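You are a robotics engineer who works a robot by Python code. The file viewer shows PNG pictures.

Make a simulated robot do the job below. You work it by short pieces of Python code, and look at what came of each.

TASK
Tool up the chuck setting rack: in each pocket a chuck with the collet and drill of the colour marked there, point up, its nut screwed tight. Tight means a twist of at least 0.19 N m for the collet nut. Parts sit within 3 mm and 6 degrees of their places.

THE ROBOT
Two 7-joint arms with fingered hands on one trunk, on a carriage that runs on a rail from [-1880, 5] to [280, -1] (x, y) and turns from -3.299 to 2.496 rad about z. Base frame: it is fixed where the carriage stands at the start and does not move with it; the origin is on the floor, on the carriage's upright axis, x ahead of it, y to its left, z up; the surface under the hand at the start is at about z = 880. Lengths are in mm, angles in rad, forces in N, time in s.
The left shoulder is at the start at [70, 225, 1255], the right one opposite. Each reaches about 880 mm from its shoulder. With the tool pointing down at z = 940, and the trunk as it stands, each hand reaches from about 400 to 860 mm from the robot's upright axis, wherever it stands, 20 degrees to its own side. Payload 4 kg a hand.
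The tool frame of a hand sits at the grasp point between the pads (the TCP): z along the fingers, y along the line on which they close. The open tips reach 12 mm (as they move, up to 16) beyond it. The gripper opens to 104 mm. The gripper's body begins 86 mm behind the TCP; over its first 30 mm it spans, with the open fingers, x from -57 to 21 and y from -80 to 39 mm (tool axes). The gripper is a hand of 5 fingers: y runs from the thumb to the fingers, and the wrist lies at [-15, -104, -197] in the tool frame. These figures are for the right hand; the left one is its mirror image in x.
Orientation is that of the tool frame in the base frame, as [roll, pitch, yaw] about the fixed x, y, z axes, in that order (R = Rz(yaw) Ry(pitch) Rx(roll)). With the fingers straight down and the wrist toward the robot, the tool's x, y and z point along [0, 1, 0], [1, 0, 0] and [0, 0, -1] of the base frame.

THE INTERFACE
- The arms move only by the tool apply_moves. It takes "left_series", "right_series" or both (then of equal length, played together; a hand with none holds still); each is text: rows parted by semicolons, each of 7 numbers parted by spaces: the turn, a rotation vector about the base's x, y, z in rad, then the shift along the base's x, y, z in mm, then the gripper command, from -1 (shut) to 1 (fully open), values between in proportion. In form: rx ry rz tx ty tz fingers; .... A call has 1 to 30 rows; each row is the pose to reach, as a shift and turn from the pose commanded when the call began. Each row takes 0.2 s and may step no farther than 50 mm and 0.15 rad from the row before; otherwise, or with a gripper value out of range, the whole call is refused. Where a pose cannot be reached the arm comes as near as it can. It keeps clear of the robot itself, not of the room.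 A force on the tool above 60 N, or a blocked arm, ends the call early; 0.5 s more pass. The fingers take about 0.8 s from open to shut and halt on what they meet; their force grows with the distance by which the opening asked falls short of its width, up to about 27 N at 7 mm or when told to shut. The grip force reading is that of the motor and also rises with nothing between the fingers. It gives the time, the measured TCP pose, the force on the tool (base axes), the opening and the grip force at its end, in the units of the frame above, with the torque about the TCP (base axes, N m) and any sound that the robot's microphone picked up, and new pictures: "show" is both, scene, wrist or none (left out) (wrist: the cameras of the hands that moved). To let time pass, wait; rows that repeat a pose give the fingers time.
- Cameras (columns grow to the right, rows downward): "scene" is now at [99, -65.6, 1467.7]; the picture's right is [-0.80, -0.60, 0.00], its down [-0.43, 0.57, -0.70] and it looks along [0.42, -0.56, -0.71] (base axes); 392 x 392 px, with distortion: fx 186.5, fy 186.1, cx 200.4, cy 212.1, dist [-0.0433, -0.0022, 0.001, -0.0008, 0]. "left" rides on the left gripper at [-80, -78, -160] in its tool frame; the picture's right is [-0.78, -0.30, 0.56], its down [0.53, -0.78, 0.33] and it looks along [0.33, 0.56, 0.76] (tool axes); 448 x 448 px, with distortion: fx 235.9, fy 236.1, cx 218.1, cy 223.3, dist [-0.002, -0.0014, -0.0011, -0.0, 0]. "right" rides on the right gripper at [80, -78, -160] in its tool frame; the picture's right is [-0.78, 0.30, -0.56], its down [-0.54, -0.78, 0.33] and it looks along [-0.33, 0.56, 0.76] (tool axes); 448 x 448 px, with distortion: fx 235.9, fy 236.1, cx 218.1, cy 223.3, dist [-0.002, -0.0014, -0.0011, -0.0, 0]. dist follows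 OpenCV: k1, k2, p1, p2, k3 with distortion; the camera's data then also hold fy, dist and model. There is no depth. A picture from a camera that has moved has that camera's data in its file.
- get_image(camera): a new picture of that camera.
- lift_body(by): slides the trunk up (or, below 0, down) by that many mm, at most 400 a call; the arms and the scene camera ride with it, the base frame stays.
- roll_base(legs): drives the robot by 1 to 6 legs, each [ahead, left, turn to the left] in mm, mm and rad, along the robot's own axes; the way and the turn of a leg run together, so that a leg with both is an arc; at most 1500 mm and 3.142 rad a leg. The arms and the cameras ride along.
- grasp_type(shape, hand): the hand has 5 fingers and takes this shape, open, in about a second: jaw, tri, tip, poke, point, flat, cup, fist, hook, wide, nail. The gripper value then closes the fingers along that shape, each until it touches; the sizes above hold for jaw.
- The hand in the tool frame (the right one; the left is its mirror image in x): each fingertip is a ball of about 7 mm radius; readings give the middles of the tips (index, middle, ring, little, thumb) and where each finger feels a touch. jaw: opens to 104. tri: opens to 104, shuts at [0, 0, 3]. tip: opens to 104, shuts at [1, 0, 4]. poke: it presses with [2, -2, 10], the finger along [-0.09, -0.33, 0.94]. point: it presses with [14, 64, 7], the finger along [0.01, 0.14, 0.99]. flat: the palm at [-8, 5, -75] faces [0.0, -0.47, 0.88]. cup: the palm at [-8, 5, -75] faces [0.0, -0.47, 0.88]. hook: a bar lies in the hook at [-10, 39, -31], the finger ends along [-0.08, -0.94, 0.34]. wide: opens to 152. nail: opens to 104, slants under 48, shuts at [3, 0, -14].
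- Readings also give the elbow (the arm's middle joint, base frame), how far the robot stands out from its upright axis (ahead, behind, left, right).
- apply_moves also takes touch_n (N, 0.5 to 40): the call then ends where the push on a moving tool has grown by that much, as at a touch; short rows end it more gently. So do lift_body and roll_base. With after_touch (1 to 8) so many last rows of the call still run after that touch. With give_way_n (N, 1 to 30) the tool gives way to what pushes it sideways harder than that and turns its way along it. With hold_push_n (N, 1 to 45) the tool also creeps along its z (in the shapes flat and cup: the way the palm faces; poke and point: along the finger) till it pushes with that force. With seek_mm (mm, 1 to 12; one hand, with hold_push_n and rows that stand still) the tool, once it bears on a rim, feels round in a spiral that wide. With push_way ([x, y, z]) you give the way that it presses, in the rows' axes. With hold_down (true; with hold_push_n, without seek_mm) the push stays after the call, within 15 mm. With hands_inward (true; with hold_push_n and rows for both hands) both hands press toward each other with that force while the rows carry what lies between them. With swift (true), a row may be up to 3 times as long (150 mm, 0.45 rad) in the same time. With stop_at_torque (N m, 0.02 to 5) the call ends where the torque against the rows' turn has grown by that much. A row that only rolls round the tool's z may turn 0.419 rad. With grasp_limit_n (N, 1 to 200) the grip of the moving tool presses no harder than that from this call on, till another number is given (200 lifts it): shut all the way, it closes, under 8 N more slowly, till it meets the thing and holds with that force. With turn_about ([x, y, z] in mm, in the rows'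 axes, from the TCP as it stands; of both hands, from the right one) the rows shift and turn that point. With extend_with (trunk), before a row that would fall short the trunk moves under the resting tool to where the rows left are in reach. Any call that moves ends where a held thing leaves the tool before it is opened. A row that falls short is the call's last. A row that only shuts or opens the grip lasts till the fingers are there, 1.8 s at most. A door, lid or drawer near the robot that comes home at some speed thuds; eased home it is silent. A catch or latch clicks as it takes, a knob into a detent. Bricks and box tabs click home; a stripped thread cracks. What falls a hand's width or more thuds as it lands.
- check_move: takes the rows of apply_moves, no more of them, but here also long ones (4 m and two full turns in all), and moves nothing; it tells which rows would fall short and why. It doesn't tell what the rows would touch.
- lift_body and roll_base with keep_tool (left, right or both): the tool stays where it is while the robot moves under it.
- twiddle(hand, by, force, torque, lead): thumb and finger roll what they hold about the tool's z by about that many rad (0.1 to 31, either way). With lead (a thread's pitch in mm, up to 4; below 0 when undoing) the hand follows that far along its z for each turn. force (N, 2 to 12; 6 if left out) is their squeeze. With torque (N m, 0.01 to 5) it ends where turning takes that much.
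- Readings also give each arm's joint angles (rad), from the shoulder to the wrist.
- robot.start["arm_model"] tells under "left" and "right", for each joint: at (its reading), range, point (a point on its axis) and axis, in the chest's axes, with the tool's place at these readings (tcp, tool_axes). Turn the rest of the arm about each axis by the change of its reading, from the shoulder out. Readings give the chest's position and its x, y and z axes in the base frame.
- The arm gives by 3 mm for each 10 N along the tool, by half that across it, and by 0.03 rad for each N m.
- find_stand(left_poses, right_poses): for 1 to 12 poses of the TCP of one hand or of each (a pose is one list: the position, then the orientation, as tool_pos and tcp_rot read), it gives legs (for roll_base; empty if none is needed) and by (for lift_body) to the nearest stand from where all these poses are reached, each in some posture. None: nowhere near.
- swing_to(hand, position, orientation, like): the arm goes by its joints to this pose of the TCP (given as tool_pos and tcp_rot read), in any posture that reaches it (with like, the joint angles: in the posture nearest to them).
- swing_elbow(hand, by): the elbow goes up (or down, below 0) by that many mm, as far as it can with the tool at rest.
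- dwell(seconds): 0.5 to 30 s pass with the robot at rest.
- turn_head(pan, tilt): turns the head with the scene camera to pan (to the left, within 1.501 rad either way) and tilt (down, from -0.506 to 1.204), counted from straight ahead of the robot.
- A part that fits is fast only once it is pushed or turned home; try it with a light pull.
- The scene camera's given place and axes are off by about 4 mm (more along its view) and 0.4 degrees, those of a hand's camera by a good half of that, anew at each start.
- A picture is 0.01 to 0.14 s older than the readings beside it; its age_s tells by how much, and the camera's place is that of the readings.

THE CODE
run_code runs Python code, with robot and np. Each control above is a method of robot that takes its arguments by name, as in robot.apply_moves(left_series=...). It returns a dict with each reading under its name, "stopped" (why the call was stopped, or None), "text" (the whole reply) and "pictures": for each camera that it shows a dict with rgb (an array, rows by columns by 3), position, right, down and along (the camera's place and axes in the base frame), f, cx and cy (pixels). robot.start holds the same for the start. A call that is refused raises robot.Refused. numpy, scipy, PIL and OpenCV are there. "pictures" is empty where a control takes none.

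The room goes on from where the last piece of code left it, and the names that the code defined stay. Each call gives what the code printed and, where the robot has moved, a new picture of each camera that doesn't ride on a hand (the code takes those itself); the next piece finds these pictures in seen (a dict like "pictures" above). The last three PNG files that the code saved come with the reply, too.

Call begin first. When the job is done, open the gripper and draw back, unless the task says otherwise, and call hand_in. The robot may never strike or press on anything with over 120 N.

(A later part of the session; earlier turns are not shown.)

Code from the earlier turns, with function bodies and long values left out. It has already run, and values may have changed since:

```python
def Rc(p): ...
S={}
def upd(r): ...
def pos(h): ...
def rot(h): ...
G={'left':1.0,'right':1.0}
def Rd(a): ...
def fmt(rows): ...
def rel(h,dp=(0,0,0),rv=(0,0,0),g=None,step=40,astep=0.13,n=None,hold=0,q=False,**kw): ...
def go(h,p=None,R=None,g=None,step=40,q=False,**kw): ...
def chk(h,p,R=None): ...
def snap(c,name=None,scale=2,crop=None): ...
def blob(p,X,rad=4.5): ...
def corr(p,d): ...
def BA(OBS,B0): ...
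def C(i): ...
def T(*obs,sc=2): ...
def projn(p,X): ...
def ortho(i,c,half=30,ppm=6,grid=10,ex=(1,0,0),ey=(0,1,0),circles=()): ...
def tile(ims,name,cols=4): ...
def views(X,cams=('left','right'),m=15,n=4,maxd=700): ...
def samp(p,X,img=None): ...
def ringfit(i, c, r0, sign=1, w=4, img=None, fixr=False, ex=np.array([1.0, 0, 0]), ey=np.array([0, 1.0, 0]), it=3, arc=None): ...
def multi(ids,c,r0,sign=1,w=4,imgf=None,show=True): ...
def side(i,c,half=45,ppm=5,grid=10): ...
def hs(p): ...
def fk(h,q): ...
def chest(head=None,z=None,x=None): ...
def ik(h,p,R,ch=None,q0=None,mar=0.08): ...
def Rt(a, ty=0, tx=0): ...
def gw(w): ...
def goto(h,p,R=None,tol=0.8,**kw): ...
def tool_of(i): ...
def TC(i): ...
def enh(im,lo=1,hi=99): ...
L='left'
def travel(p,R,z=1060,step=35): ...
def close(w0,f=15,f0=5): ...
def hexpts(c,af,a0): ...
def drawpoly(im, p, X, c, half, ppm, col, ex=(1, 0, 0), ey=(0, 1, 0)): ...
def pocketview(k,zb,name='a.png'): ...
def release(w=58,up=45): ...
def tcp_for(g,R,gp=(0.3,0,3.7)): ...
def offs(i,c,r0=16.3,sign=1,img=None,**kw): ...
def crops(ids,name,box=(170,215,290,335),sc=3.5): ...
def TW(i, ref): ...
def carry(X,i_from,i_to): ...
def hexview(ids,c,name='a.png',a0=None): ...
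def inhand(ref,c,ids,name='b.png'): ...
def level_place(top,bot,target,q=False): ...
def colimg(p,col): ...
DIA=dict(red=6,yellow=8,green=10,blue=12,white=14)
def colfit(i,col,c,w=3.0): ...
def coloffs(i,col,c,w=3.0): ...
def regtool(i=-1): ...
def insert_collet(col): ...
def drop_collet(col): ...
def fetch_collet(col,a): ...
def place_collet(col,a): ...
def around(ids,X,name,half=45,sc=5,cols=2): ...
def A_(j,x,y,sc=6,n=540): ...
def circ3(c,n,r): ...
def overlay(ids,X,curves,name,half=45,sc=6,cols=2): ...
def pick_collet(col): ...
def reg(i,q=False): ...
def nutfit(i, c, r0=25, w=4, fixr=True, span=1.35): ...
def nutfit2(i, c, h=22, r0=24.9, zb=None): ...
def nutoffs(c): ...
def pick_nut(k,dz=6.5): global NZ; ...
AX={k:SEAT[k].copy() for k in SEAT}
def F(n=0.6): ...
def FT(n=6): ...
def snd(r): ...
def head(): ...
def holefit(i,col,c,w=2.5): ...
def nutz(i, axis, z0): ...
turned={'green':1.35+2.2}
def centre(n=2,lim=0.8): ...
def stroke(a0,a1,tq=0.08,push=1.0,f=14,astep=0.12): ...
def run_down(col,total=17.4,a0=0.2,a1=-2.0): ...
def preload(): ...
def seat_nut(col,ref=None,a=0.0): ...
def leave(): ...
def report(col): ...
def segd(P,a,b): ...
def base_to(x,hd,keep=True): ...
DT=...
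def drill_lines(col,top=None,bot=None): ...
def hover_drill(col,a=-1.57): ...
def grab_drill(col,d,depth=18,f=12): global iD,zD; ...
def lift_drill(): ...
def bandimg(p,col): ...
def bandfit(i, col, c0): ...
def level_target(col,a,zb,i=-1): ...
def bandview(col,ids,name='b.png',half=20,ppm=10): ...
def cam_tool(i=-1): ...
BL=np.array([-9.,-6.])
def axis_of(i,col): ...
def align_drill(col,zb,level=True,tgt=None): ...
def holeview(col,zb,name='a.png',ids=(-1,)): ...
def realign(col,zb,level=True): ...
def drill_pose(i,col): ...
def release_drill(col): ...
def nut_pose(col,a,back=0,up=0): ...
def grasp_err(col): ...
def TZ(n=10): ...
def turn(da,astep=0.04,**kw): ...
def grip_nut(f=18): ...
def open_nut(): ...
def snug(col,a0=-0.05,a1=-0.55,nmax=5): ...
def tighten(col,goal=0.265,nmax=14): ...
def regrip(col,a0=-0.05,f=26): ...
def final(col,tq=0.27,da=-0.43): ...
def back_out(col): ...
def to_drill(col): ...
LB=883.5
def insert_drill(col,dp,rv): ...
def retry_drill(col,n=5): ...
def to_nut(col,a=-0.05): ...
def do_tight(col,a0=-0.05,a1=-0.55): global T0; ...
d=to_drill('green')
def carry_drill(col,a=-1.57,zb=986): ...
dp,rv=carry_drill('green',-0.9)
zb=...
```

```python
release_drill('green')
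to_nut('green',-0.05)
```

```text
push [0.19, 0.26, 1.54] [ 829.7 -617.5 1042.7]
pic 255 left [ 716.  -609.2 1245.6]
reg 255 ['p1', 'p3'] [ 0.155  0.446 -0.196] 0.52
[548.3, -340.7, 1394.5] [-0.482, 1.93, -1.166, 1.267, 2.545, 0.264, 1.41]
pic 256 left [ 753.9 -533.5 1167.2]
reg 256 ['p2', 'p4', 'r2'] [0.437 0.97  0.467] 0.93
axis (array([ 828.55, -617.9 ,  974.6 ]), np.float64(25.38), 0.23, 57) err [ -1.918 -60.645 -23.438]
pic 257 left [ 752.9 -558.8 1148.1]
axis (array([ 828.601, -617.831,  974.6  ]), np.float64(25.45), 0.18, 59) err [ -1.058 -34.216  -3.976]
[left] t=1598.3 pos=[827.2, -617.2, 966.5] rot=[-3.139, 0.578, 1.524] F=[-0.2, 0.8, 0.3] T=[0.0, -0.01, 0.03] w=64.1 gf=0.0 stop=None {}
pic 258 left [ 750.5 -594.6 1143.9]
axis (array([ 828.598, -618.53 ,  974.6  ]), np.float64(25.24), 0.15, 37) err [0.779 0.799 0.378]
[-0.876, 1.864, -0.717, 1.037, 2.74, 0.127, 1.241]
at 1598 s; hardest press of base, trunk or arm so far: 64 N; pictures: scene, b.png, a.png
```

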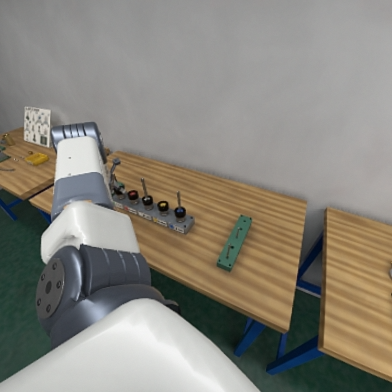

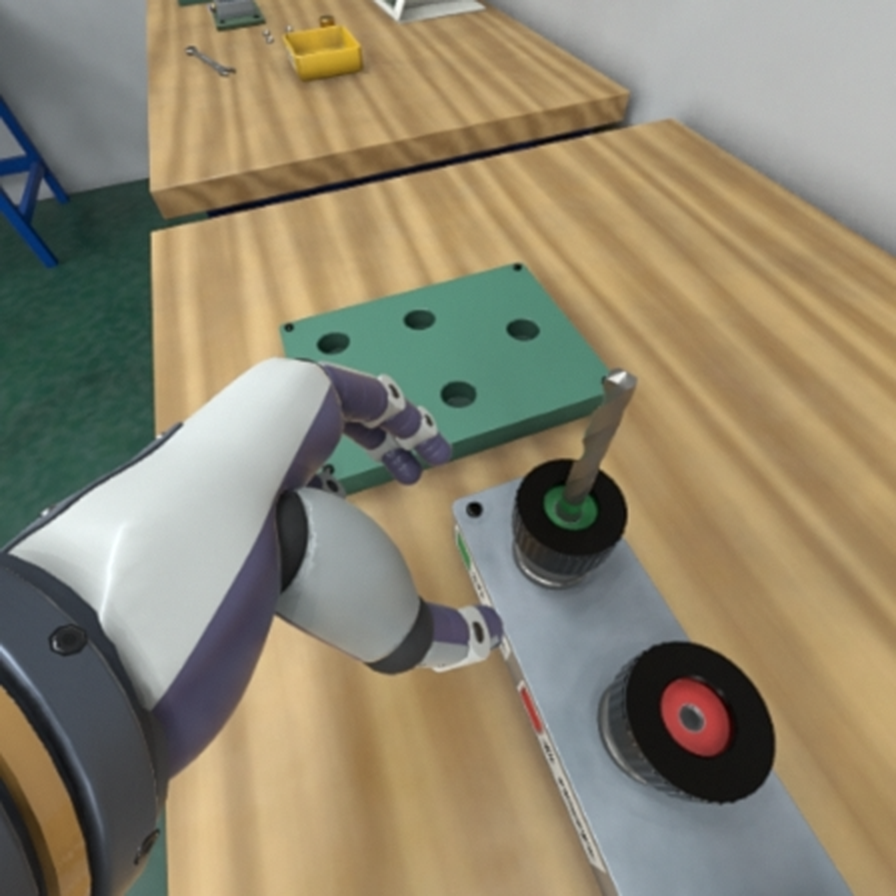

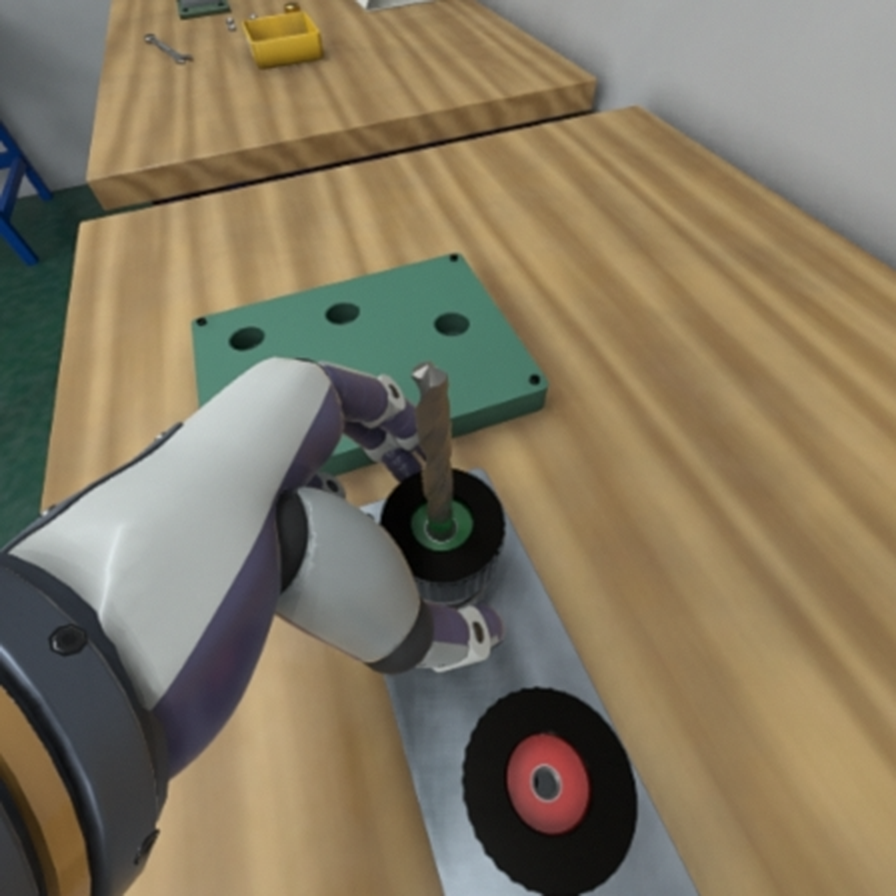

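```python
t=do_tight('green',-0.05,-0.55); print(t, S['left_joint angles'])
```

```text
zero -0.006
grip 40.1 [[-8.1, 22.7, 4.0], [7.9, 23.9, 5.3], None, None, [0.7, -24.9, 2.3]] [ 0.35 -0.65  0.44]
green None [] a -0.545 turned 18.61 torque 0.118 [-1.6 -0.4  0.3]
pic 259 left [ 750.8 -594.3 1144.8]
axis (array([ 828.584, -618.443,  974.6  ]), np.float64(25.21), 0.16, 40) err [-0.083  1.139 -0.589]
grip 39.3 [[-8.6, 24.5, 3.3], [8.2, 24.6, 5.0], None, None, [-1.2, -23.9, 3.6]] [-0.34  0.56  0.36]
before -0.016 [-0.1  0.6 -0.4]
green stopped in row 25 (left hand): the torque grew by the amount asked; the commanded pose is now the measured one [] turned by 0.331 end reading 0.22 held 0.236 [-1.   0.5  0.1] [[-7.4, 22.3, 2.8], [8.6, 23.4, 4.8], None, None, [-0.1, -24.9, 3.1]] 26.2
pic 260 left [ 749.9 -595.  1143.1]
axis (array([ 828.355, -618.134,  974.6  ]), np.float64(25.21), 0.18, 37) err [-0.054  0.827  1.257]
grip 37.2 [[-7.7, 22.3, 3.0], [8.3, 23.8, 4.5], None, None, [-0.2, -23.6, 2.9]] [ 0.29 -0.72 -0.1 ]
before -0.028 [ 0.3 -0.6  0.3]
green stopped in row 8 (left hand): the torque grew by the amount asked; the commanded pose is now the measured one [] turned by 0.083 end reading 0.26 held 0.326 [-0.4 -1.   0.6] [[-7.5, 22.0, 3.2], [9.3, 22.2, 4.7], None, None, [-0.1, -25.4, 2.7]] 26.1
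pic 261 left [ 753.6 -588.6 1142.2]
0.3262473945588865 [0.511, 1.707, -1.562, 1.011, 0.949, -0.154, 2.417]
at 1657 s; hardest press of base, trunk or arm so far: 64 N; pictures: scene, a.png
```

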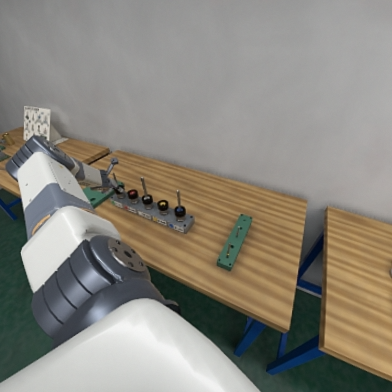

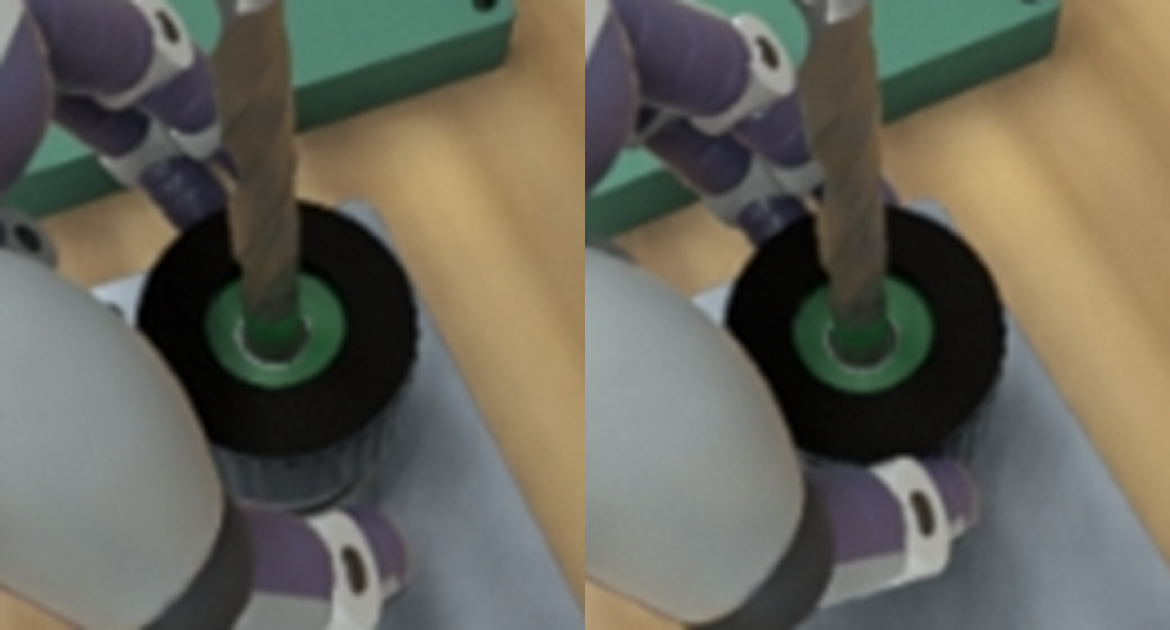

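```python
print(S['left_elbow'])
back_out('green'); print(pos(L),S['left_elbow'],S['left_joint angles'])
snap(L,'a.png')
```

```text
[584.9, -287.7, 1326.2]
[ 845.1 -507.8 1067.6] [585.9, -191.7, 1429.0] [0.618, 2.119, -1.714, 1.377, 0.768, -0.068, 2.552]
pic 262 left [ 769.4 -478.3 1243.9]
at 1662 s; hardest press of base, trunk or arm so far: 64 N; pictures: scene, a.png
```

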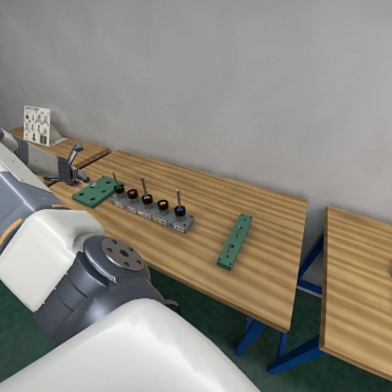

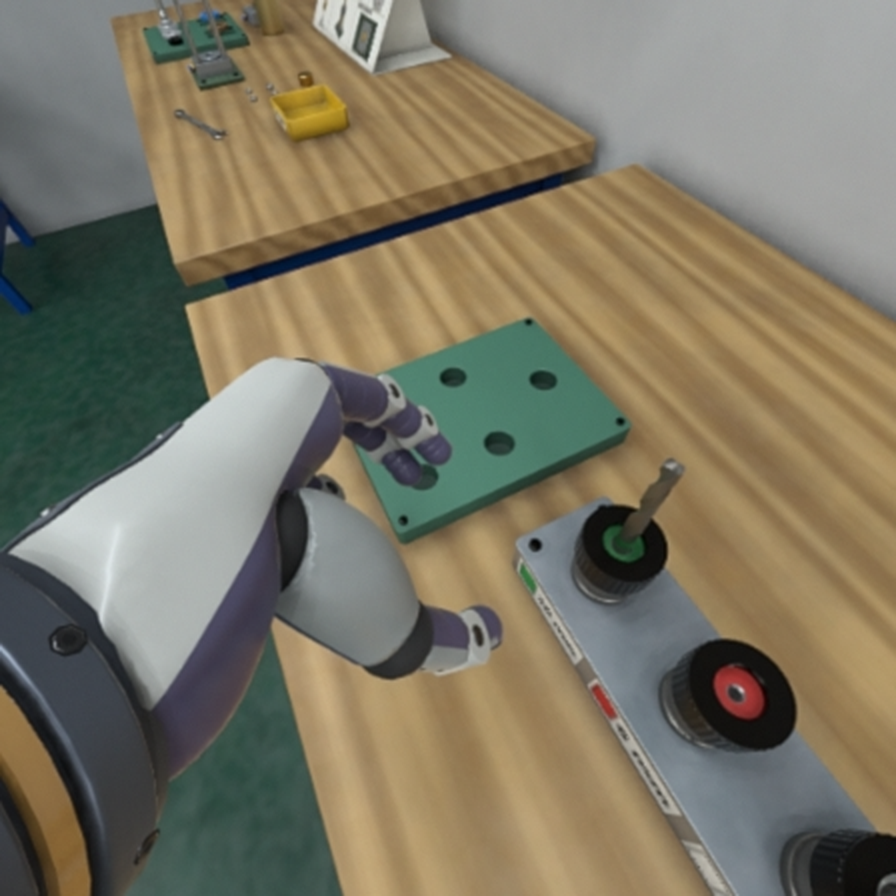

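```python
d=to_drill('yellow'); print(DIA, d); snap(L,'b.png')
```

```text
Traceback (most recent call last):
  File "code126", line 1, in <module>
    d=to_drill('yellow'); print(DIA, d); snap(L,'b.png')
  File "code114", line 12, in to_drill
    travel([300,-560,1140],Rd(-1.57),1140)
    ~~~~~~^^^^^^^^^^^^^^^^^^^^^^^^^^^^^^^^
  File "code30", line 24, in travel
    assert t.startswith('every'),t
           ~~~~~~~~~~~~^^^^^^^^^
AssertionError: left hand would fall short: row 8, 9, 10, 11, 12, 13, 14 (row 8: joint 2 at its end (1 is at the shoulder); short by 8.0 mm and 0.0 rad; another posture of the arm reaches the last pose; with extend_with the robot looks for a place from which the rows are in reach)
left fingertips at the last pose, as now bent (base frame): [[298.0, -583.0, 1137.0], [307.0, -557.0, 1189.0], [323.0, -554.0, 1197.0], [334.0, -553.0, 1203.0], [298.0, -538.0, 1138.0]]
at 1668 s; hardest press of base, trunk or arm so far: 64 N; pictures: scene
```

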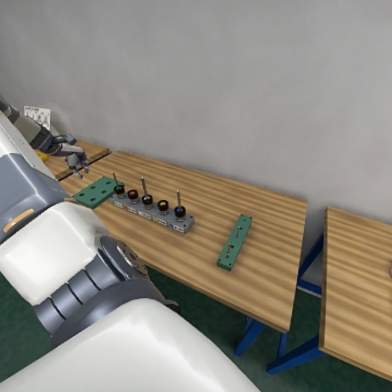

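```python
print(pos(L),S['left_joint angles'],S['left_elbow'],S.get('chest'))
print([ (j['range']) for j in robot.start['arm_model']['left']['joints']] if 'joints' in robot.start['arm_model']['left'] else robot.start['arm_model']['left'])
print([k for k in S.keys()])
```

```text
[ 817.3 -479.  1138.4] [0.33, 2.225, -1.583, 1.22, 0.272, 0.578, 2.094] [556.6, -220.2, 1483.8] None
{'at': [1.4748, 0.16668, -0.98803, 1.63398, 0.80966, -1.93225, 1.09659], 'range': [[-1.15192, 2.96706], [-0.40143, 2.56563], [-2.56563, 2.56563], [0.03491, 2.51327], [-2.86234, 2.86234], [-2.00713, 2.00713], [-3.00197, 3.00197]], 'point': [[70.0, 155.0, 0.0], [70.0, 225.0, 0.0], [170.1, 241.9, -9.6], [407.5, 265.0, -21.4], [440.5, 182.0, 32.6], [468.4, 0.9, 150.0], [501.5, 0.9, 106.1]], 'axis': [[0.0, -1.0, 0.0], [0.0958, 0.0, 0.9954], [-0.9816, -0.166, 0.0945], [0.0109, -0.5428, -0.8398], [-0.1284, 0.8322, -0.5395], [-0.7105, -0.4567, -0.5353], [-0.6017, -0.0001, 0.7987]], 'slides': [False, False, False, False, False, False, False], 'tcp': [572.9, -14.0, -47.3], 'tool_axes': [[-0.0001, 1.0, 0.0], [1.0, 0.0001, -0.0001], [-0.0001, 0.0, -1.0]]}
['stopped', 't', 'left_tool_pos', 'left_tcp_rot', 'left_ft_force', 'left_torque', 'left_grip_width', 'left_grasp_force', 'left_shape', 'left_fingertips', 'left_joint angles', 'left_elbow', 'right_tool_pos', 'right_tcp_rot', 'right_ft_force', 'right_torque', 'right_grip_width', 'right_grasp_force', 'right_shape', 'right_fingertips', 'right_joint angles', 'right_elbow', 'trunk travel left (down, up)', 'robot x, y, heading', 'stands out', 'chest position', 'chest axes', 'head pan, tilt', "left joints allow a turn about the tool's z of", 'left hand out of reach, approached as far as the arm can', "right joints allow a turn about the tool's z of", 'left_mean force',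 'right_mean force', 'left_touch', 'stopped in row 5 (left hand)', 'stopped in row 13 (left hand)', 'stopped in row 14 (left hand)', 'stopped in row 6 (left hand)', 'stopped in row 1 (left hand)', 'the left forearm leant on something, up to 32 N', 'stops so far', 'stopped (left hand)', 'the left forearm leant on something, up to 6 N', 'the left forearm leant on something, up to 7 N', 'the left forearm leant on something, up to 19 N', 'the left forearm leant on something, up to 55 N', 'hardest press of base, trunk or arm so far', 'the left forearm leant on something, up to 66 N', 'stopped in row 7 (left hand)', 'stopped in row 15 (left hand)', 'stopped in row 19 (left hand)', 'stopped in row 3 (left hand)', 'stopped in row 4 (left hand)', 'cut short', 'stopped in row 8 (left hand)', 'stopped in row 12 (left hand)', 'stopped in row 18 (left hand)', 'stopped in row 11 (left hand)', 'stopped in row 23 (left hand)', 'stopped in row 25 (left hand)']
at 1668 s; hardest press of base, trunk or arm so far: 64 N; pictures: none, as the robot has not moved
```

```python
from scipy.spatial.transform import Rotation as Rot
from scipy.optimize import least_squares
AM=robot.start['arm_model']['left']
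def fk(q):
    pts=np.array(AM['point'],float); axs=np.array(AM['axis'],float); tcp=np.array(AM['tcp'],float); T=np.array(AM['tool_axes'],float).T
    for i in range(7):
        R=Rot.from_rotvec(axs[i]/np.linalg.norm(axs[i])*(q[i]-AM['at'][i])); c=pts[i].copy()
        pts[i+1:]=R.apply(pts[i+1:]-c)+c if i<6 else pts[i+1:]
        if i<6: axs[i+1:]=R.apply(axs[i+1:])
        tcp=R.apply(tcp-c)+c; T=R.as_matrix()@T
    Cc=np.array(S['chest axes'],float).T; c0=np.array(S['chest position'],float)
    return (Cc@tcp+c0), Rot.from_matrix(Cc@T), (Cc@pts.T).T+c0
p,R,P=fk(S['left_joint angles']); print(p,pos(L),(R*rot(L).inv()).magnitude(),P.round(0))
def ik(p,R,like,w=3.0):
    lo,hi=np.array(AM['range']).T
    def f(q):
        p_,R_,_=fk(q); return np.r_[p_-p,200*(R_*R.inv()).as_rotvec(),w*(q-like)]
    return least_squares(f,np.clip(like,lo+.01,hi-.01),bounds=(lo,hi)).x
like=np.array([-0.482, 1.93, -1.166, 1.267, 2.545, 0.264, 1.41])
for tp,a in (([817,-479,1138],-1.2),([700,-420,1220],-1.2),([500,-520,1200],-1.4),([300,-560,1140],-1.57),([207,-527,1020],-1.57)):
    for lk in (like,np.array(S['left_joint angles'])):
        q=ik(np.array(tp,float),Rd(a),lk); p,R,P=fk(q); print(tp,q.round(2),np.round(p-tp,1),P[3].round(0))
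```

```text
[ 816.555 -479.885 1139.273] [ 817.3 -479.  1138.4] 0.004123930527918655 [[ 212. -129. 1304.]
 [ 275. -158. 1304.]
 [ 357. -173. 1363.]
 [ 558. -219. 1485.]
 [ 641. -269. 1448.]
 [ 794. -378. 1337.]
 [ 805. -409. 1293.]]
[817, -479, 1138] [-0.73  2.18 -1.68  1.23  1.6   1.11  1.56] [-0. -0. -0.] [ 489. -386. 1438.]
[817, -479, 1138] [ 0.34  2.23 -1.59  1.23  0.27  0.57  2.08] [ 0. -0.  0.] [ 558. -217. 1484.]
[700, -420, 1220] [-0.74  2.57 -1.85  1.78  1.61  1.3   1.38] [ 0.1 -0.  -0.1] [ 383. -407. 1510.]
[700, -420, 1220] [ 0.92  2.57 -1.34  1.7  -0.94  0.76  3.  ] [ 6.5 -5.7 -1.6] [ 548.  -46. 1474.]
[500, -520, 1200] [ 0.47  2.57 -0.98  2.14  1.89 -0.41  0.56] [ 0.  -0.1 -0.1] [ 504. -135. 1555.]
[500, -520, 1200] [ 0.38  2.57 -1.05  2.04 -0.57  0.32  3.  ] [ 9.1 -7.9 -7.1] [ 495. -157. 1564.]
[300, -560, 1140] [-0.04  2.42 -0.35  2.32  1.13 -0.54  1.61] [ 0.  -0.1  0.1] [ 473. -279. 1553.]
[300, -560, 1140] [-0.11  2.57 -0.39  2.32  1.02 -0.39  1.8 ] [ 0.1  0.  -0.1] [ 429. -282. 1581.]
[207, -527, 1020] [-0.74  2.31  0.17  2.38  0.63 -0.95  2.22] [ 0.1 -0.1  0.1] [ 430. -417. 1462.]
[207, -527, 1020] [-0.71  2.57  0.02  2.38  0.53 -0.8   2.51] [ 0.1 -0.1  0.1] [ 360. -418. 1507.]
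at 1668 s; hardest press of base, trunk or arm so far: 64 N; pictures: none, as the robot has not moved
```

```python
def chkpath(wps):
    rows=[]; p0=pos(L); R0=rot(L)
    for p,R in wps:
        rows.append(list((R*R0.inv()).as_rotvec())+list(np.array(p,float)-p0)+[G[L]])
    return robot.check_move(left_series=fmt(rows))['text'].split('\n')[0]
print(S['robot x, y, heading'],S['chest position'],S['trunk travel left (down, up)'])
for nm,w in {
 'a':[([817,-479,1138],Rd(-0.6)),([500,-520,1140],Rd(-0.9)),([300,-560,1140],Rd(-1.57)),([207,-527,1090],Rd(-1.57))],
 'b':[([817,-479,1138],Rd(-1.7)),([500,-520,1140],Rd(-1.7)),([300,-560,1140],Rd(-1.57)),([207,-527,1090],Rd(-1.57))],
 'c':[([817,-560,1150],Rd(-1.2)),([500,-600,1150],Rd(-1.4)),([300,-600,1140],Rd(-1.57)),([207,-527,1090],Rd(-1.57))],
 'd':[([817,-479,1050],Rd(-1.2)),([500,-480,1050],Rd(-1.2)),([300,-520,1060],Rd(-1.57)),([207,-527,1060],Rd(-1.57))],
 'e':[([817,-479,1138],Rd(0.0)),([500,-520,1140],Rd(-0.5)),([300,-560,1140],Rd(-1.57)),([207,-527,1090],Rd(-1.57))],
}.items(): print(nm,chkpath(w))
```

```text
[99.0, -0.5, -1.995] [99.8, -0.9, 1304.0] [-798.0, 142.0]
a left hand would fall short: row 2, 3, 4 (row 2: joint 2 at its end (1 is at the shoulder); short by 179.0 mm and 0.157 rad; another posture of the arm reaches the last pose; with extend_with the robot looks for a place from which the rows are in reach)
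b left hand would fall short: row 3, 4 (row 3: joint 2, 7 at its end (1 is at the shoulder); short by 142.0 mm and 0.087 rad; another posture of the arm reaches the last pose; with extend_with the robot looks for a place from which the rows are in reach)
c left hand would fall short: row 3, 4 (row 3: joint 2, 7 at its end (1 is at the shoulder); short by 190.0 mm and 0.157 rad; another posture of the arm reaches the last pose; with extend_with the robot looks for a place from which the rows are in reach)
d every row is in reach
e left hand would fall short: row 2, 3, 4 (row 2: joint 2, 7 at its end (1 is at the shoulder); short by 268.0 mm and 0.401 rad; another posture of the arm reaches the last pose; with extend_with the robot looks for a place from which the rows are in reach)
at 1668 s; hardest press of base, trunk or arm so far: 64 N; pictures: scene
```

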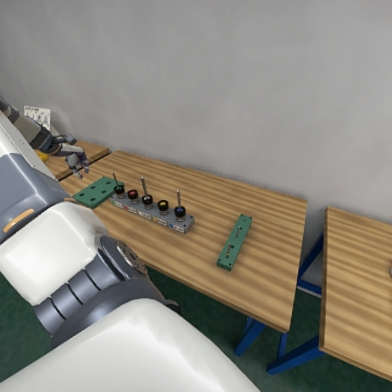

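```python
lo,hi=np.array(AM['range']).T
rng=np.random.default_rng(0)
def fam(p,R,n=40):
    out=[]
    for k in range(n):
        q0=lo+(hi-lo)*rng.random(7)
        q=ik(np.array(p,float),R,q0,w=0.05); p_,R_,P=fk(q)
        if np.linalg.norm(p_-p)<1 and (R_*R.inv()).magnitude()<0.01: out.append((q,P[3]))
    out.sort(key=lambda t:(t[0][4]>0,t[0][0]))
    for q,e in out: print('  ',q.round(2),e.round(0),round(float(np.min(np.minimum(q-lo,hi-q))),2))
for p,a in (([817,-479,1138],-1.2),([340,-520,1140],-1.57)):
    print(p); fam(np.array(p,float),Rd(a),30)
```

```text
[817, -479, 1138]
   [-1.11  0.98  1.68  1.23 -1.86  1.3   2.92] [ 607. -137. 1229.] 0.04
   [-0.84  1.    1.68  1.23 -2.06  1.45  2.86] [ 597. -166. 1193.] 0.15
   [-0.55  2.19 -1.67  1.23 -1.7  -1.   -1.57] [ 498. -363. 1461.] 0.37
   [-0.01  1.03  1.63  1.23 -2.72  1.77  2.52] [ 551. -281. 1147.] 0.14
   [ 0.16  1.04  1.61  1.23 -2.86  1.8   2.43] [ 541. -306. 1150.] 0.0
   [ 0.34  2.23 -1.59  1.23 -2.86 -0.57 -1.06] [ 558. -217. 1485.] 0.0
   [ 0.57  2.23 -1.56  1.23 -0.17  0.56  2.37] [ 574. -181. 1465.] 0.34
   [ 0.89  1.04  1.53  1.23 -0.35 -1.78 -1.11] [ 500. -395. 1207.] 0.22
   [ 1.33  1.02  1.49  1.23 -0.71 -1.66 -1.31] [ 484. -425. 1267.] 0.34
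   [ 2.24  0.97  1.46  1.23 -1.41 -1.21 -1.57] [ 484. -403. 1415.] 0.72
   [ 2.3   0.97  1.46  1.23 -1.45 -1.18 -1.57] [ 485. -398. 1423.] 0.67
   [ 2.97  0.93  1.5   1.23 -2.08 -0.77 -1.47] [ 521. -305. 1489.] 0.0
   [-0.66  1.01  1.67  1.23  0.94 -1.54 -0.34] [ 589. -188. 1175.] 0.47
   [-0.45  1.02  1.66  1.23  0.78 -1.63 -0.42] [ 578. -217. 1159.] 0.38
   [-0.27  1.02  1.65  1.23  0.64 -1.69 -0.5 ] [ 567. -243. 1151.] 0.31
   [-0.25  2.21 -1.65  1.23  1.14  0.81  1.64] [ 516. -317. 1485.] 0.36
   [ 0.1   1.04  1.61  1.23  0.33 -1.79 -0.68] [ 544. -298. 1149.] 0.22
   [ 1.89  2.17 -1.46  1.23  1.39 -1.22 -0.2 ] [ 610. -126. 1251.] 0.39
   [2.1  0.98 1.46 1.23 1.84 1.29 1.59] [ 480. -415. 1394.] 0.72
   [2.29 0.97 1.46 1.23 1.69 1.18 1.57] [ 485. -398. 1423.] 0.67
   [2.35 0.96 1.46 1.23 1.65 1.15 1.57] [ 487. -393. 1430.] 0.62
   [2.63 0.95 1.48 1.23 1.4  0.97 1.58] [ 500. -357. 1465.] 0.33
   [2.92 0.93 1.5  1.23 1.11 0.8  1.65] [ 518. -312. 1487.] 0.04
   [2.97 0.93 1.5  1.23 1.06 0.77 1.67] [ 521. -305. 1489.] 0.0
   [2.97 0.93 1.5  1.23 1.06 0.77 1.67] [ 521. -305. 1489.] 0.0
   [2.97 0.93 1.5  1.23 1.06 0.77 1.67] [ 521. -305. 1489.] 0.0
[340, -520, 1140]
   [ 0.17  2.45 -0.6   2.42 -2.09  0.47 -1.57] [ 491. -227. 1558.] 0.09
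   [ 1.14 -0.28  1.09  2.42 -0.82 -2.01 -1.25] [  79. -404. 1175.] 0.0
   [ 1.73  1.86 -1.57  2.42 -2.03  1.35 -2.13] [ 609. -225. 1291.] 0.09
   [ 1.79  1.86 -1.61  2.42 -2.03  1.37 -2.13] [ 609. -226. 1286.] 0.09
   [ 1.95 -0.4   1.75  2.42 -1.12 -1.33 -1.7 ] [  47. -382. 1420.] 0.0
   [ 2.5  -0.18  2.18  2.42 -1.16 -0.77 -1.99] [ 148. -332. 1568.] 0.09
   [-0.2   1.01  0.69  2.42  0.94 -1.83  0.73] [ 551. -264. 1134.] 0.09
   [ 0.02  0.84  0.61  2.42  0.82 -2.01  0.57] [ 503. -285. 1085.] 0.0
   [ 0.07  2.57 -0.6   2.42  0.91 -0.35  1.77] [ 454. -235. 1583.] 0.0
   [ 0.07  2.57 -0.6   2.42  0.91 -0.35  1.77] [ 454. -235. 1583.] 0.0
   [ 0.07  2.57 -0.6   2.42  0.91 -0.35  1.77] [ 454. -235. 1583.] 0.0
   [ 0.07  2.57 -0.6   2.42  0.91 -0.35  1.77] [ 454. -235. 1583.] 0.0
   [ 0.07  2.57 -0.6   2.42  0.91 -0.35  1.77] [ 454. -235. 1583.] 0.0
   [ 0.07  2.57 -0.6   2.42  0.91 -0.35  1.77] [ 454. -235. 1583.] 0.0
   [ 0.21  2.4  -0.6   2.42  1.09 -0.52  1.51] [ 505. -224. 1546.] 0.09
   [ 0.34  2.27 -0.62  2.42  1.14 -0.68  1.38] [ 541. -218. 1508.] 0.09
   [ 0.78  2.01 -0.83  2.42  1.17 -1.01  1.18] [ 595. -215. 1406.] 0.09
   [ 1.32  1.88 -1.23  2.42  1.14 -1.24  1.07] [ 609. -220. 1332.] 0.09
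   [ 1.51 -0.4   1.39  2.42  2.14  1.7   1.65] [  38. -402. 1288.] 0.0
   [ 1.52 -0.4   1.39  2.42  2.13  1.69  1.64] [  38. -402. 1291.] 0.0
   [ 1.57  1.87 -1.44  2.42  1.13 -1.31  1.04] [ 610. -223. 1307.] 0.09
   [ 1.71  1.86 -1.55  2.42  1.12 -1.35  1.02] [ 609. -225. 1293.] 0.09
   [ 2.21  1.89 -1.96  2.42  1.08 -1.49  0.94] [ 602. -234. 1244.] 0.09
   [2.97 0.27 2.46 2.42 2.71 0.22 0.14] [ 339. -266. 1621.] 0.0
   [2.97 0.27 2.46 2.42 2.71 0.22 0.14] [ 339. -266. 1621.] 0.0
   [2.97 0.27 2.46 2.42 2.71 0.22 0.14] [ 339. -266. 1621.] 0.0
at 1668 s; hardest press of base, trunk or arm so far: 64 N; pictures: none, as the robot has not moved
```

```python
q0=np.array(S['left_joint angles'])
for tp,a in (([700,-470,1160],-1.3),([620,-470,1160],-1.4)):
  for lk in ([1.0,2.0,-1.2,1.7,1.4,-1.0,0.5],):
    q1=ik(np.array(tp,float),Rd(a),np.array(lk),w=0.5); print(tp,q1.round(2))
    for s in np.linspace(0,1,9):
        p,R,P=fk(q0+(q1-q0)*s); print('   ',p.round(0),'z',R.apply([0,0,1]).round(2),'cam',(p+R.apply([-80,-78,-160])).round(0),'wrist',P[5].round(0),'elbow',P[3].round(0))
```

```text
[700, -470, 1160] [ 1.36  2.37 -1.41  1.71  1.69 -0.92  0.06]
    [ 817. -480. 1139.] z [-0.01  0.   -1.  ] cam [ 715. -437. 1300.] wrist [ 794. -378. 1337.] elbow [ 558. -219. 1485.]
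    [ 826. -517. 1162.] z [ 0.11 -0.19 -0.98] cam [ 707. -444. 1298.] wrist [ 782. -378. 1332.] elbow [ 564. -195. 1480.]
    [ 838. -535. 1184.] z [ 0.22 -0.3  -0.93] cam [ 701. -453. 1297.] wrist [ 769. -379. 1329.] elbow [ 571. -171. 1472.]
    [ 847. -537. 1198.] z [ 0.31 -0.33 -0.89] cam [ 697. -461. 1297.] wrist [ 756. -380. 1329.] elbow [ 578. -148. 1461.]
    [ 847. -527. 1199.] z [ 0.35 -0.3  -0.89] cam [ 690. -466. 1298.] wrist [ 742. -380. 1331.] elbow [ 583. -126. 1446.]
    [ 833. -513. 1190.] z [ 0.32 -0.22 -0.92] cam [ 678. -465. 1298.] wrist [ 728. -379. 1335.] elbow [ 588. -106. 1428.]
    [ 803. -498. 1176.] z [ 0.24 -0.14 -0.96] cam [ 659. -457. 1301.] wrist [ 714. -377. 1342.] elbow [ 592.  -87. 1407.]
    [ 757. -484. 1164.] z [ 0.12 -0.06 -0.99] cam [ 632. -441. 1308.] wrist [ 700. -372. 1349.] elbow [ 595.  -71. 1383.]
    [ 700. -470. 1160.] z [ 0.  0. -1.] cam [ 602. -416. 1320.] wrist [ 686. -365. 1357.] elbow [ 596.  -58. 1357.]
[620, -470, 1160] [ 1.31  2.42 -1.37  1.95  1.65 -0.88  0.19]
    [ 817. -480. 1139.] z [-0.01  0.   -1.  ] cam [ 715. -437. 1300.] wrist [ 794. -378. 1337.] elbow [ 558. -219. 1485.]
    [ 814. -516. 1155.] z [ 0.08 -0.18 -0.98] cam [ 699. -444. 1296.] wrist [ 776. -379. 1328.] elbow [ 563. -195. 1482.]
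    [ 812. -537. 1172.] z [ 0.17 -0.3  -0.94] cam [ 684. -453. 1293.] wrist [ 756. -382. 1323.] elbow [ 569. -171. 1476.]
    [ 807. -543. 1183.] z [ 0.23 -0.34 -0.91] cam [ 668. -461. 1293.] wrist [ 734. -384. 1321.] elbow [ 574. -147. 1467.]
    [ 795. -539. 1184.] z [ 0.26 -0.32 -0.91] cam [ 650. -466. 1294.] wrist [ 711. -385. 1324.] elbow [ 579. -123. 1454.]
    [ 770. -528. 1178.] z [ 0.24 -0.26 -0.94] cam [ 628. -464. 1296.] wrist [ 688. -384. 1329.] elbow [ 583. -101. 1438.]
    [ 731. -513. 1169.] z [ 0.17 -0.18 -0.97] cam [ 599. -455. 1300.] wrist [ 664. -381. 1337.] elbow [ 586.  -80. 1419.]
    [ 680. -494. 1162.] z [ 0.08 -0.09 -0.99] cam [ 564. -436. 1308.] wrist [ 640. -374. 1347.] elbow [ 589.  -62. 1396.]
    [ 620. -470. 1160.] z [ 0.  0. -1.] cam [ 528. -407. 1320.] wrist [ 617. -364. 1357.] elbow [ 590.  -45. 1371.]
at 1668 s; hardest press of base, trunk or arm so far: 64 N; pictures: none, as the robot has not moved
```

```python
Rq=Rd(-1.3)
r=upd(robot.swing_to(hand=L,position=[700,-470,1160],orientation=[float(x) for x in Rq.as_euler('xyz')],like=[1.36,2.37,-1.41,1.71,1.69,-0.92,0.06]))
print(r['stopped'],pos(L),S['left_joint angles'],S['left_elbow'],S['chest position'])
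print(chkpath([([300,-560,1140],Rd(-1.57)),([207,-527,1090],Rd(-1.57)),([207,-527,980],Rd(-1.57)),([207,-527,1135],Rd(-1.57)),([340,-520,1135],Rd(-1.57)),([557,-520,1135],Rd(-1.57)),([557,-617,1135],Rd(-1.57)),([557,-617,1020],Rd(-1.57))]))
```

```text
None [ 698.9 -470.3 1159.7] [1.332, 2.375, -1.396, 1.712, 1.698, -0.911, 0.068] [597.1, -55.5, 1359.4] [100.4, -0.6, 1300.4]
every row is in reach
at 1670 s; hardest press of base, trunk or arm so far: 64 N; pictures: scene
```

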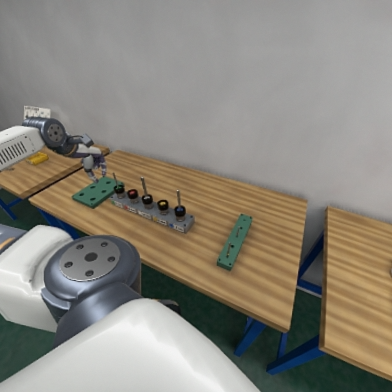

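```python
travel([300,-560,1140],Rd(-1.57),1140)
d=hover_drill('yellow'); print(DIA,d,S['left_shape'],S['left_grip_width']); snap(L,'b.png')
```

```text
[left] t=1673.8 pos=[299.8, -559.4, 1139.7] rot=[3.139, 0.004, 0.0] F=[-0.6, -0.4, 0.2] T=[-0.02, 0.0, 0.04] w=30.8 gf=0.1 stop=None {}
elbow [590.6, -288.0, 1319.1] [1.098, 1.679, -0.99, 2.318, 1.101, -1.321, 1.145]
[left] t=1676.2 pos=[206.2, -525.9, 1021.3] rot=[-3.141, 0.001, -0.002] F=[-0.4, 0.3, -0.6] T=[-0.01, 0.0, 0.01] w=30.8 gf=0.0 stop=None {}
elbow [536.4, -368.8, 1250.1] [0.911, 1.325, -1.206, 2.379, 0.62, -1.442, 1.536]
pic 263 left [ 126.3 -448.8 1180.7]
reg 263 ['s1', 's2', 's3', 's4'] [-1.415 -0.988 -0.838] 0.68
tool [ 205.322 -526.893 1020.414] off [  1.678   0.293 -22.414]
{'red': 6, 'yellow': 8, 'green': 10, 'blue': 12, 'white': 14} [  1.678   0.293 -22.414] tip 30.8
pic 264 left [ 126.3 -448.8 1180.7]
at 1676 s; hardest press of base, trunk or arm so far: 64 N; pictures: scene, a.png, b.png
```

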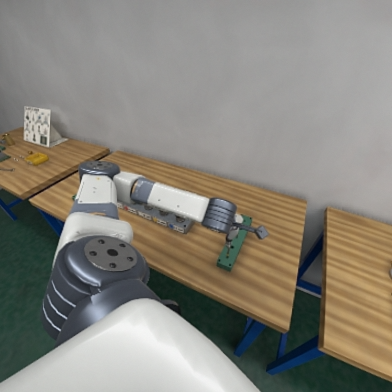

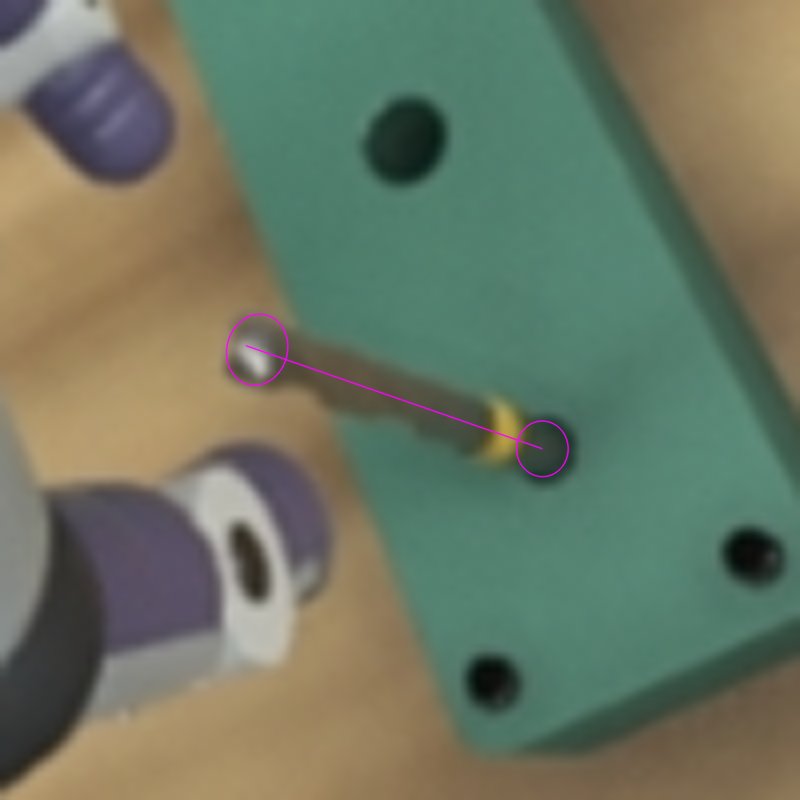

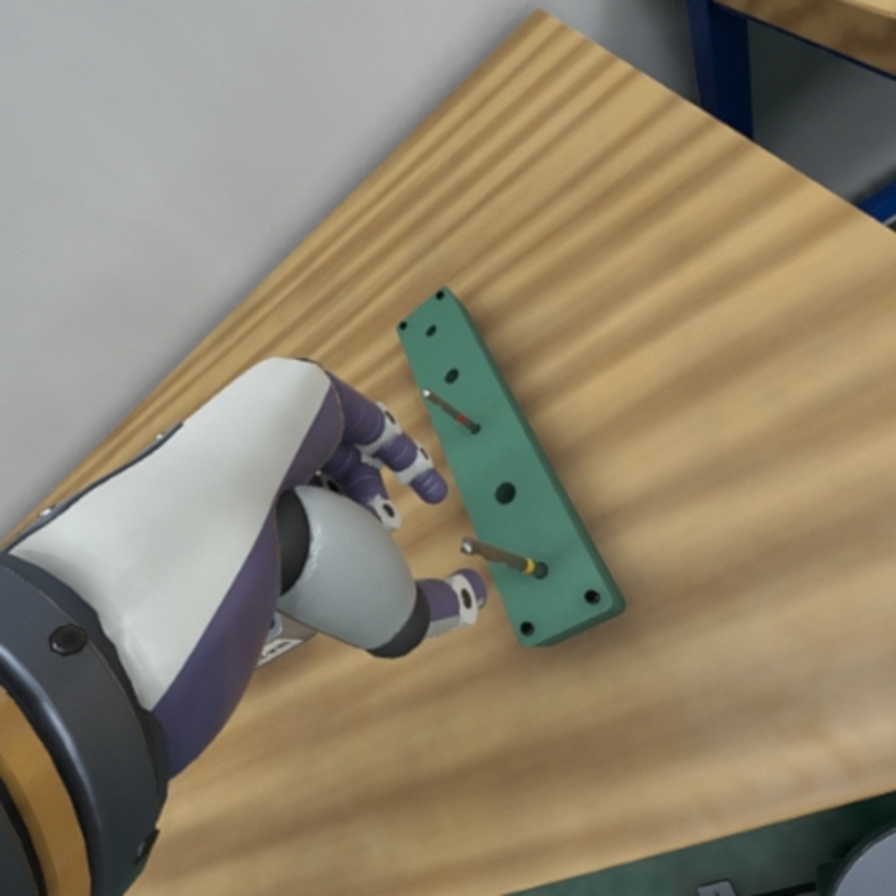

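```python
grab_drill('yellow',d,f=6)
lift_drill(); print(S['left_touch'],S['left_grip_width'],S['left_grasp_force'])
```

```text
pic 265 left [ 128.  -448.2 1139.7]
reg 265 ['s1', 's2', 's3', 's4'] [-1.117 -0.938 -0.452] 0.61
off [ 0.011 -0.025 17.99 ]
[left] t=1681.6 pos=[208.8, -525.4, 979.3] rot=[3.14, 0.001, -0.002] F=[-0.5, -0.1, 0.5] T=[-0.02, -0.02, 0.03] w=2.3 gf=2.8 stop=None {'left_touch': [[-0.2, 4.7, 4.1], None, None, None, [1.2, -3.7, 3.0]]}
[left] t=1682.3 pos=[208.8, -525.5, 979.5] rot=[3.14, 0.001, -0.002] F=[0.3, 0.1, 1.7] T=[0.01, 0.02, 0.02] w=0.4 gf=5.6 stop=None {'left_touch': [[0.3, 3.8, 5.8], None, None, None, [1.6, -3.7, 2.8]]}
[[-2.3, 8.3, 5.7], [8.5, -2.7, -56.3], [24.8, -4.6, -64.7], [37.0, -6.4, -68.7], [0.0, -9.8, 2.1]] [0.3, 0.36, 0.58]
pic 266 left [ 128.1 -448.1 1139.9]
reg 266 ['s1', 's2', 's3', 's4'] [-1.179 -0.979 -0.768] 0.79
tcp [ 207.497 -526.513  979.945]
[left] t=1683.7 pos=[209.5, -524.9, 993.8] rot=[3.14, 0.001, -0.002] F=[0.0, -0.2, 0.2] T=[-0.01, 0.02, 0.05] w=0.3 gf=6.1 stop=None {'left_touch': [[0.0, 3.8, 5.3], None, None, None, [0.2, -4.2, 2.9]]}
[-0.07, -0.2, -0.4]
[left] t=1685.8 pos=[209.0, -524.8, 1025.4] rot=[3.14, 0.001, -0.002] F=[0.3, 0.4, 0.0] T=[0.02, 0.01, -0.02] w=0.7 gf=6.0 stop=None {'left_touch': [[0.7, 4.1, 4.3], None, None, None, [-0.2, -4.1, 2.4]]}
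[0.08, 0.27, -0.27] [[-2.3, 8.3, 5.7], [8.8, -2.8, -58.2], [25.3, -3.5, -65.2], [36.9, -4.3, -70.3], [-1.1, -10.3, 2.3]]
pic 267 left [ 128.4 -448.2 1184.6]
reg 267 ['r4', 's1', 's2', 's3', 's4'] [-1.166 -0.778 -0.407] 0.77
[[0.7, 4.1, 4.3], None, None, None, [-0.2, -4.1, 2.4]] 0.7 6.0
at 1686 s; hardest press of base, trunk or arm so far: 64 N; pictures: scene, a.png
```

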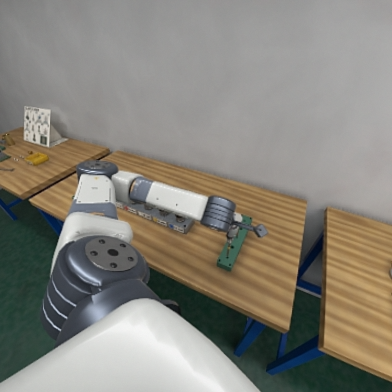

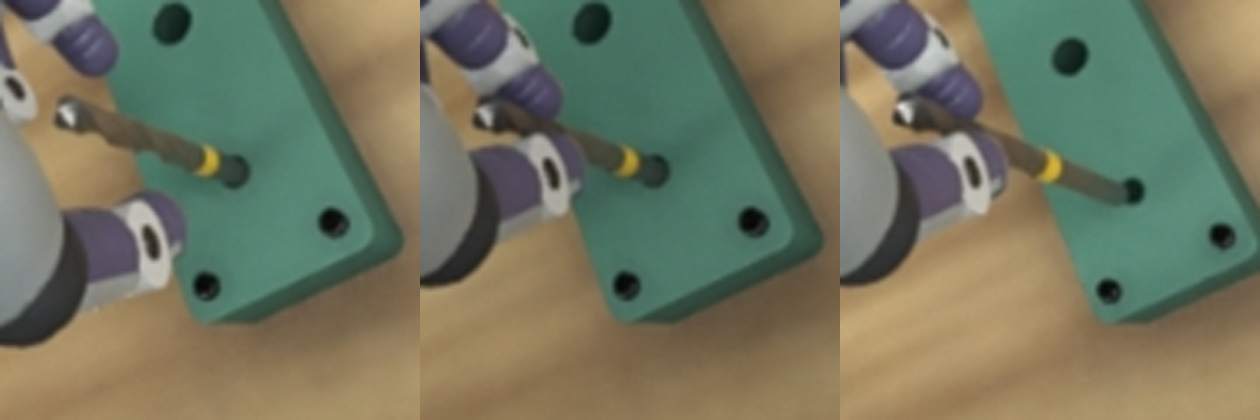

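```python
BL[:]=0
dp,rv=carry_drill('yellow',-1.57); print(dp,rv,S['left_touch'],S['left_elbow']); snap(L,'b.png')
```

```text
[598.3, -103.4, 1387.7] [-1.6, 7.7, 4.5] [-0.9, -10.5, 3.5]
[left] t=1696.6 pos=[558.8, -616.8, 1081.9] rot=[-3.137, 0.005, -0.001] F=[1.1, -0.1, -0.3] T=[0.01, 0.02, 0.0] w=1.5 gf=5.8 stop=None {'left_touch': [[0.4, 3.7, 4.0], None, None, None, [0.3, -3.8, 3.2]]}
pic 268 left [ 476.7 -539.8 1242.4]
axis (array([ 557.763, -617.005,  974.6  ]), np.float64(25.36), 0.28, 59)
pinch [-0.735 -0.49   3.8  ] bottom tool [ 1.037  0.55  96.422] bottom [ 557.535 -616.804  986.25 ] lean deg [0.529 0.766 0.   ] shift [ 1.517 -1.092 -6.253]
[ 1.517 -1.092 -6.253] [0.009 0.013 0.   ] [[0.1, 4.5, 4.1], None, None, None, [-0.1, -4.2, 4.1]] [608.3, -205.7, 1363.6]
pic 269 left [ 476.7 -539.8 1242.4]
at 1697 s; hardest press of base, trunk or arm so far: 64 N; pictures: scene, b.png
```

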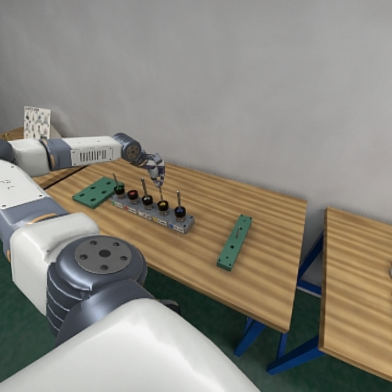

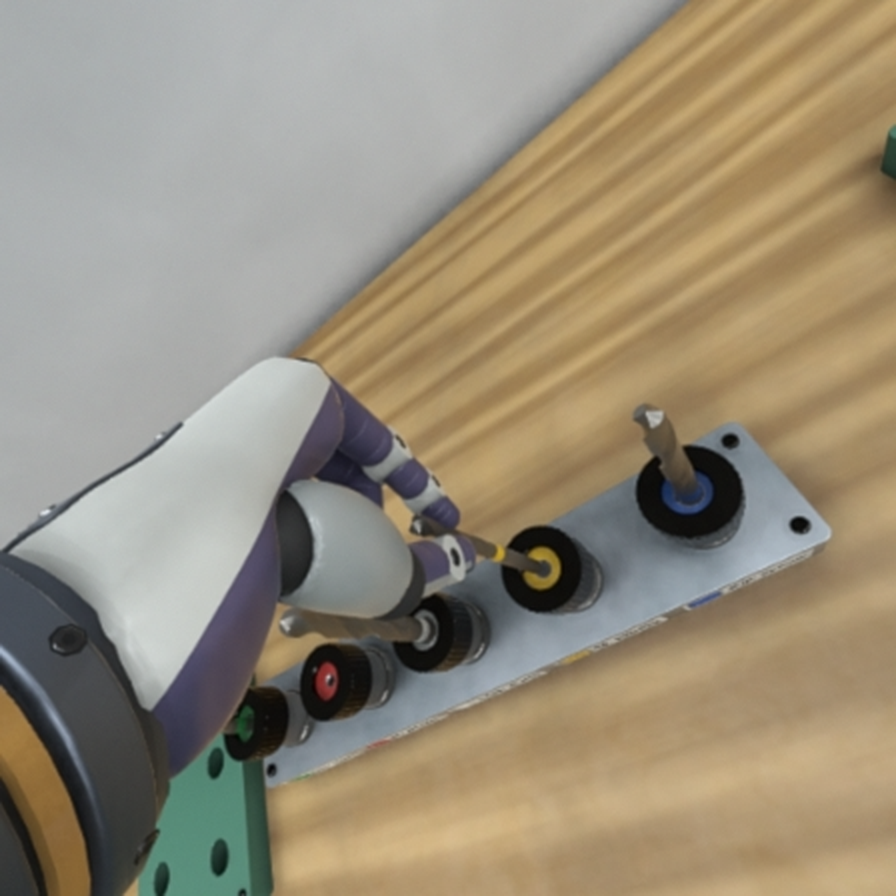

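```python
zb=insert_drill('yellow',dp,rv); print(zb)
```

```text
pic 270 left [ 481.1 -542.4 1237. ]
axis (array([ 558.006, -617.215,  974.6  ]), np.float64(25.31), 0.2, 50)
pinch [-0.735 -0.49   3.8  ] bottom tool [ 1.673  0.125 96.412] bottom [ 560.361 -616.301  979.988] lean deg [-0.327  0.879  0.   ] shift [-2.355 -0.914 -5.988]
pic 271 left [ 477.6 -543.8 1229.7]
axis (array([ 557.615, -617.144,  974.6  ]), np.float64(25.26), 0.16, 58)
pinch [-0.735 -0.49   3.8  ] bottom tool [ 1.885 -0.087 96.407] bottom [ 557.647 -617.944  973.613] lean deg [-0.434  1.137  0.   ] shift [-0.032  0.799  0.387]
[left] t=1702.5 pos=[557.4, -618.2, 1057.1] rot=[-3.131, 0.007, 0.001] F=[0.0, -0.6, -0.9] T=[0.02, -0.01, 0.01] w=0.0 gf=5.7 stop=None {'left_touch': [[0.4, 3.8, 4.3], None, None, None, [-0.1, -3.3, 3.1]]}
bottom z 960.9129433610744 [-0.1   0.01 -0.5 ]
[left] t=1707.3 pos=[558.5, -616.0, 1027.3] rot=[-3.131, 0.007, 0.001] F=[-0.2, -0.7, 1.2] T=[-0.03, 0.0, 0.0] w=0.0 gf=6.5 stop=stopped in row 18 (left hand): the force on the tool changed by as much as was asked; the commanded pose now lies on the row's line, as far along as the tool got {'left_touch': [[-0.2, 4.9, 4.2], None, None, None, [0.4, -2.8, 3.2]]}
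bottom z 931.1129433610743 [0.26 0.06 0.82]
pic 272 left [ 477.3 -540.5 1187.3]
931.1129433610743
at 1708 s; hardest press of base, trunk or arm so far: 64 N; pictures: scene, b.png, a.png
```

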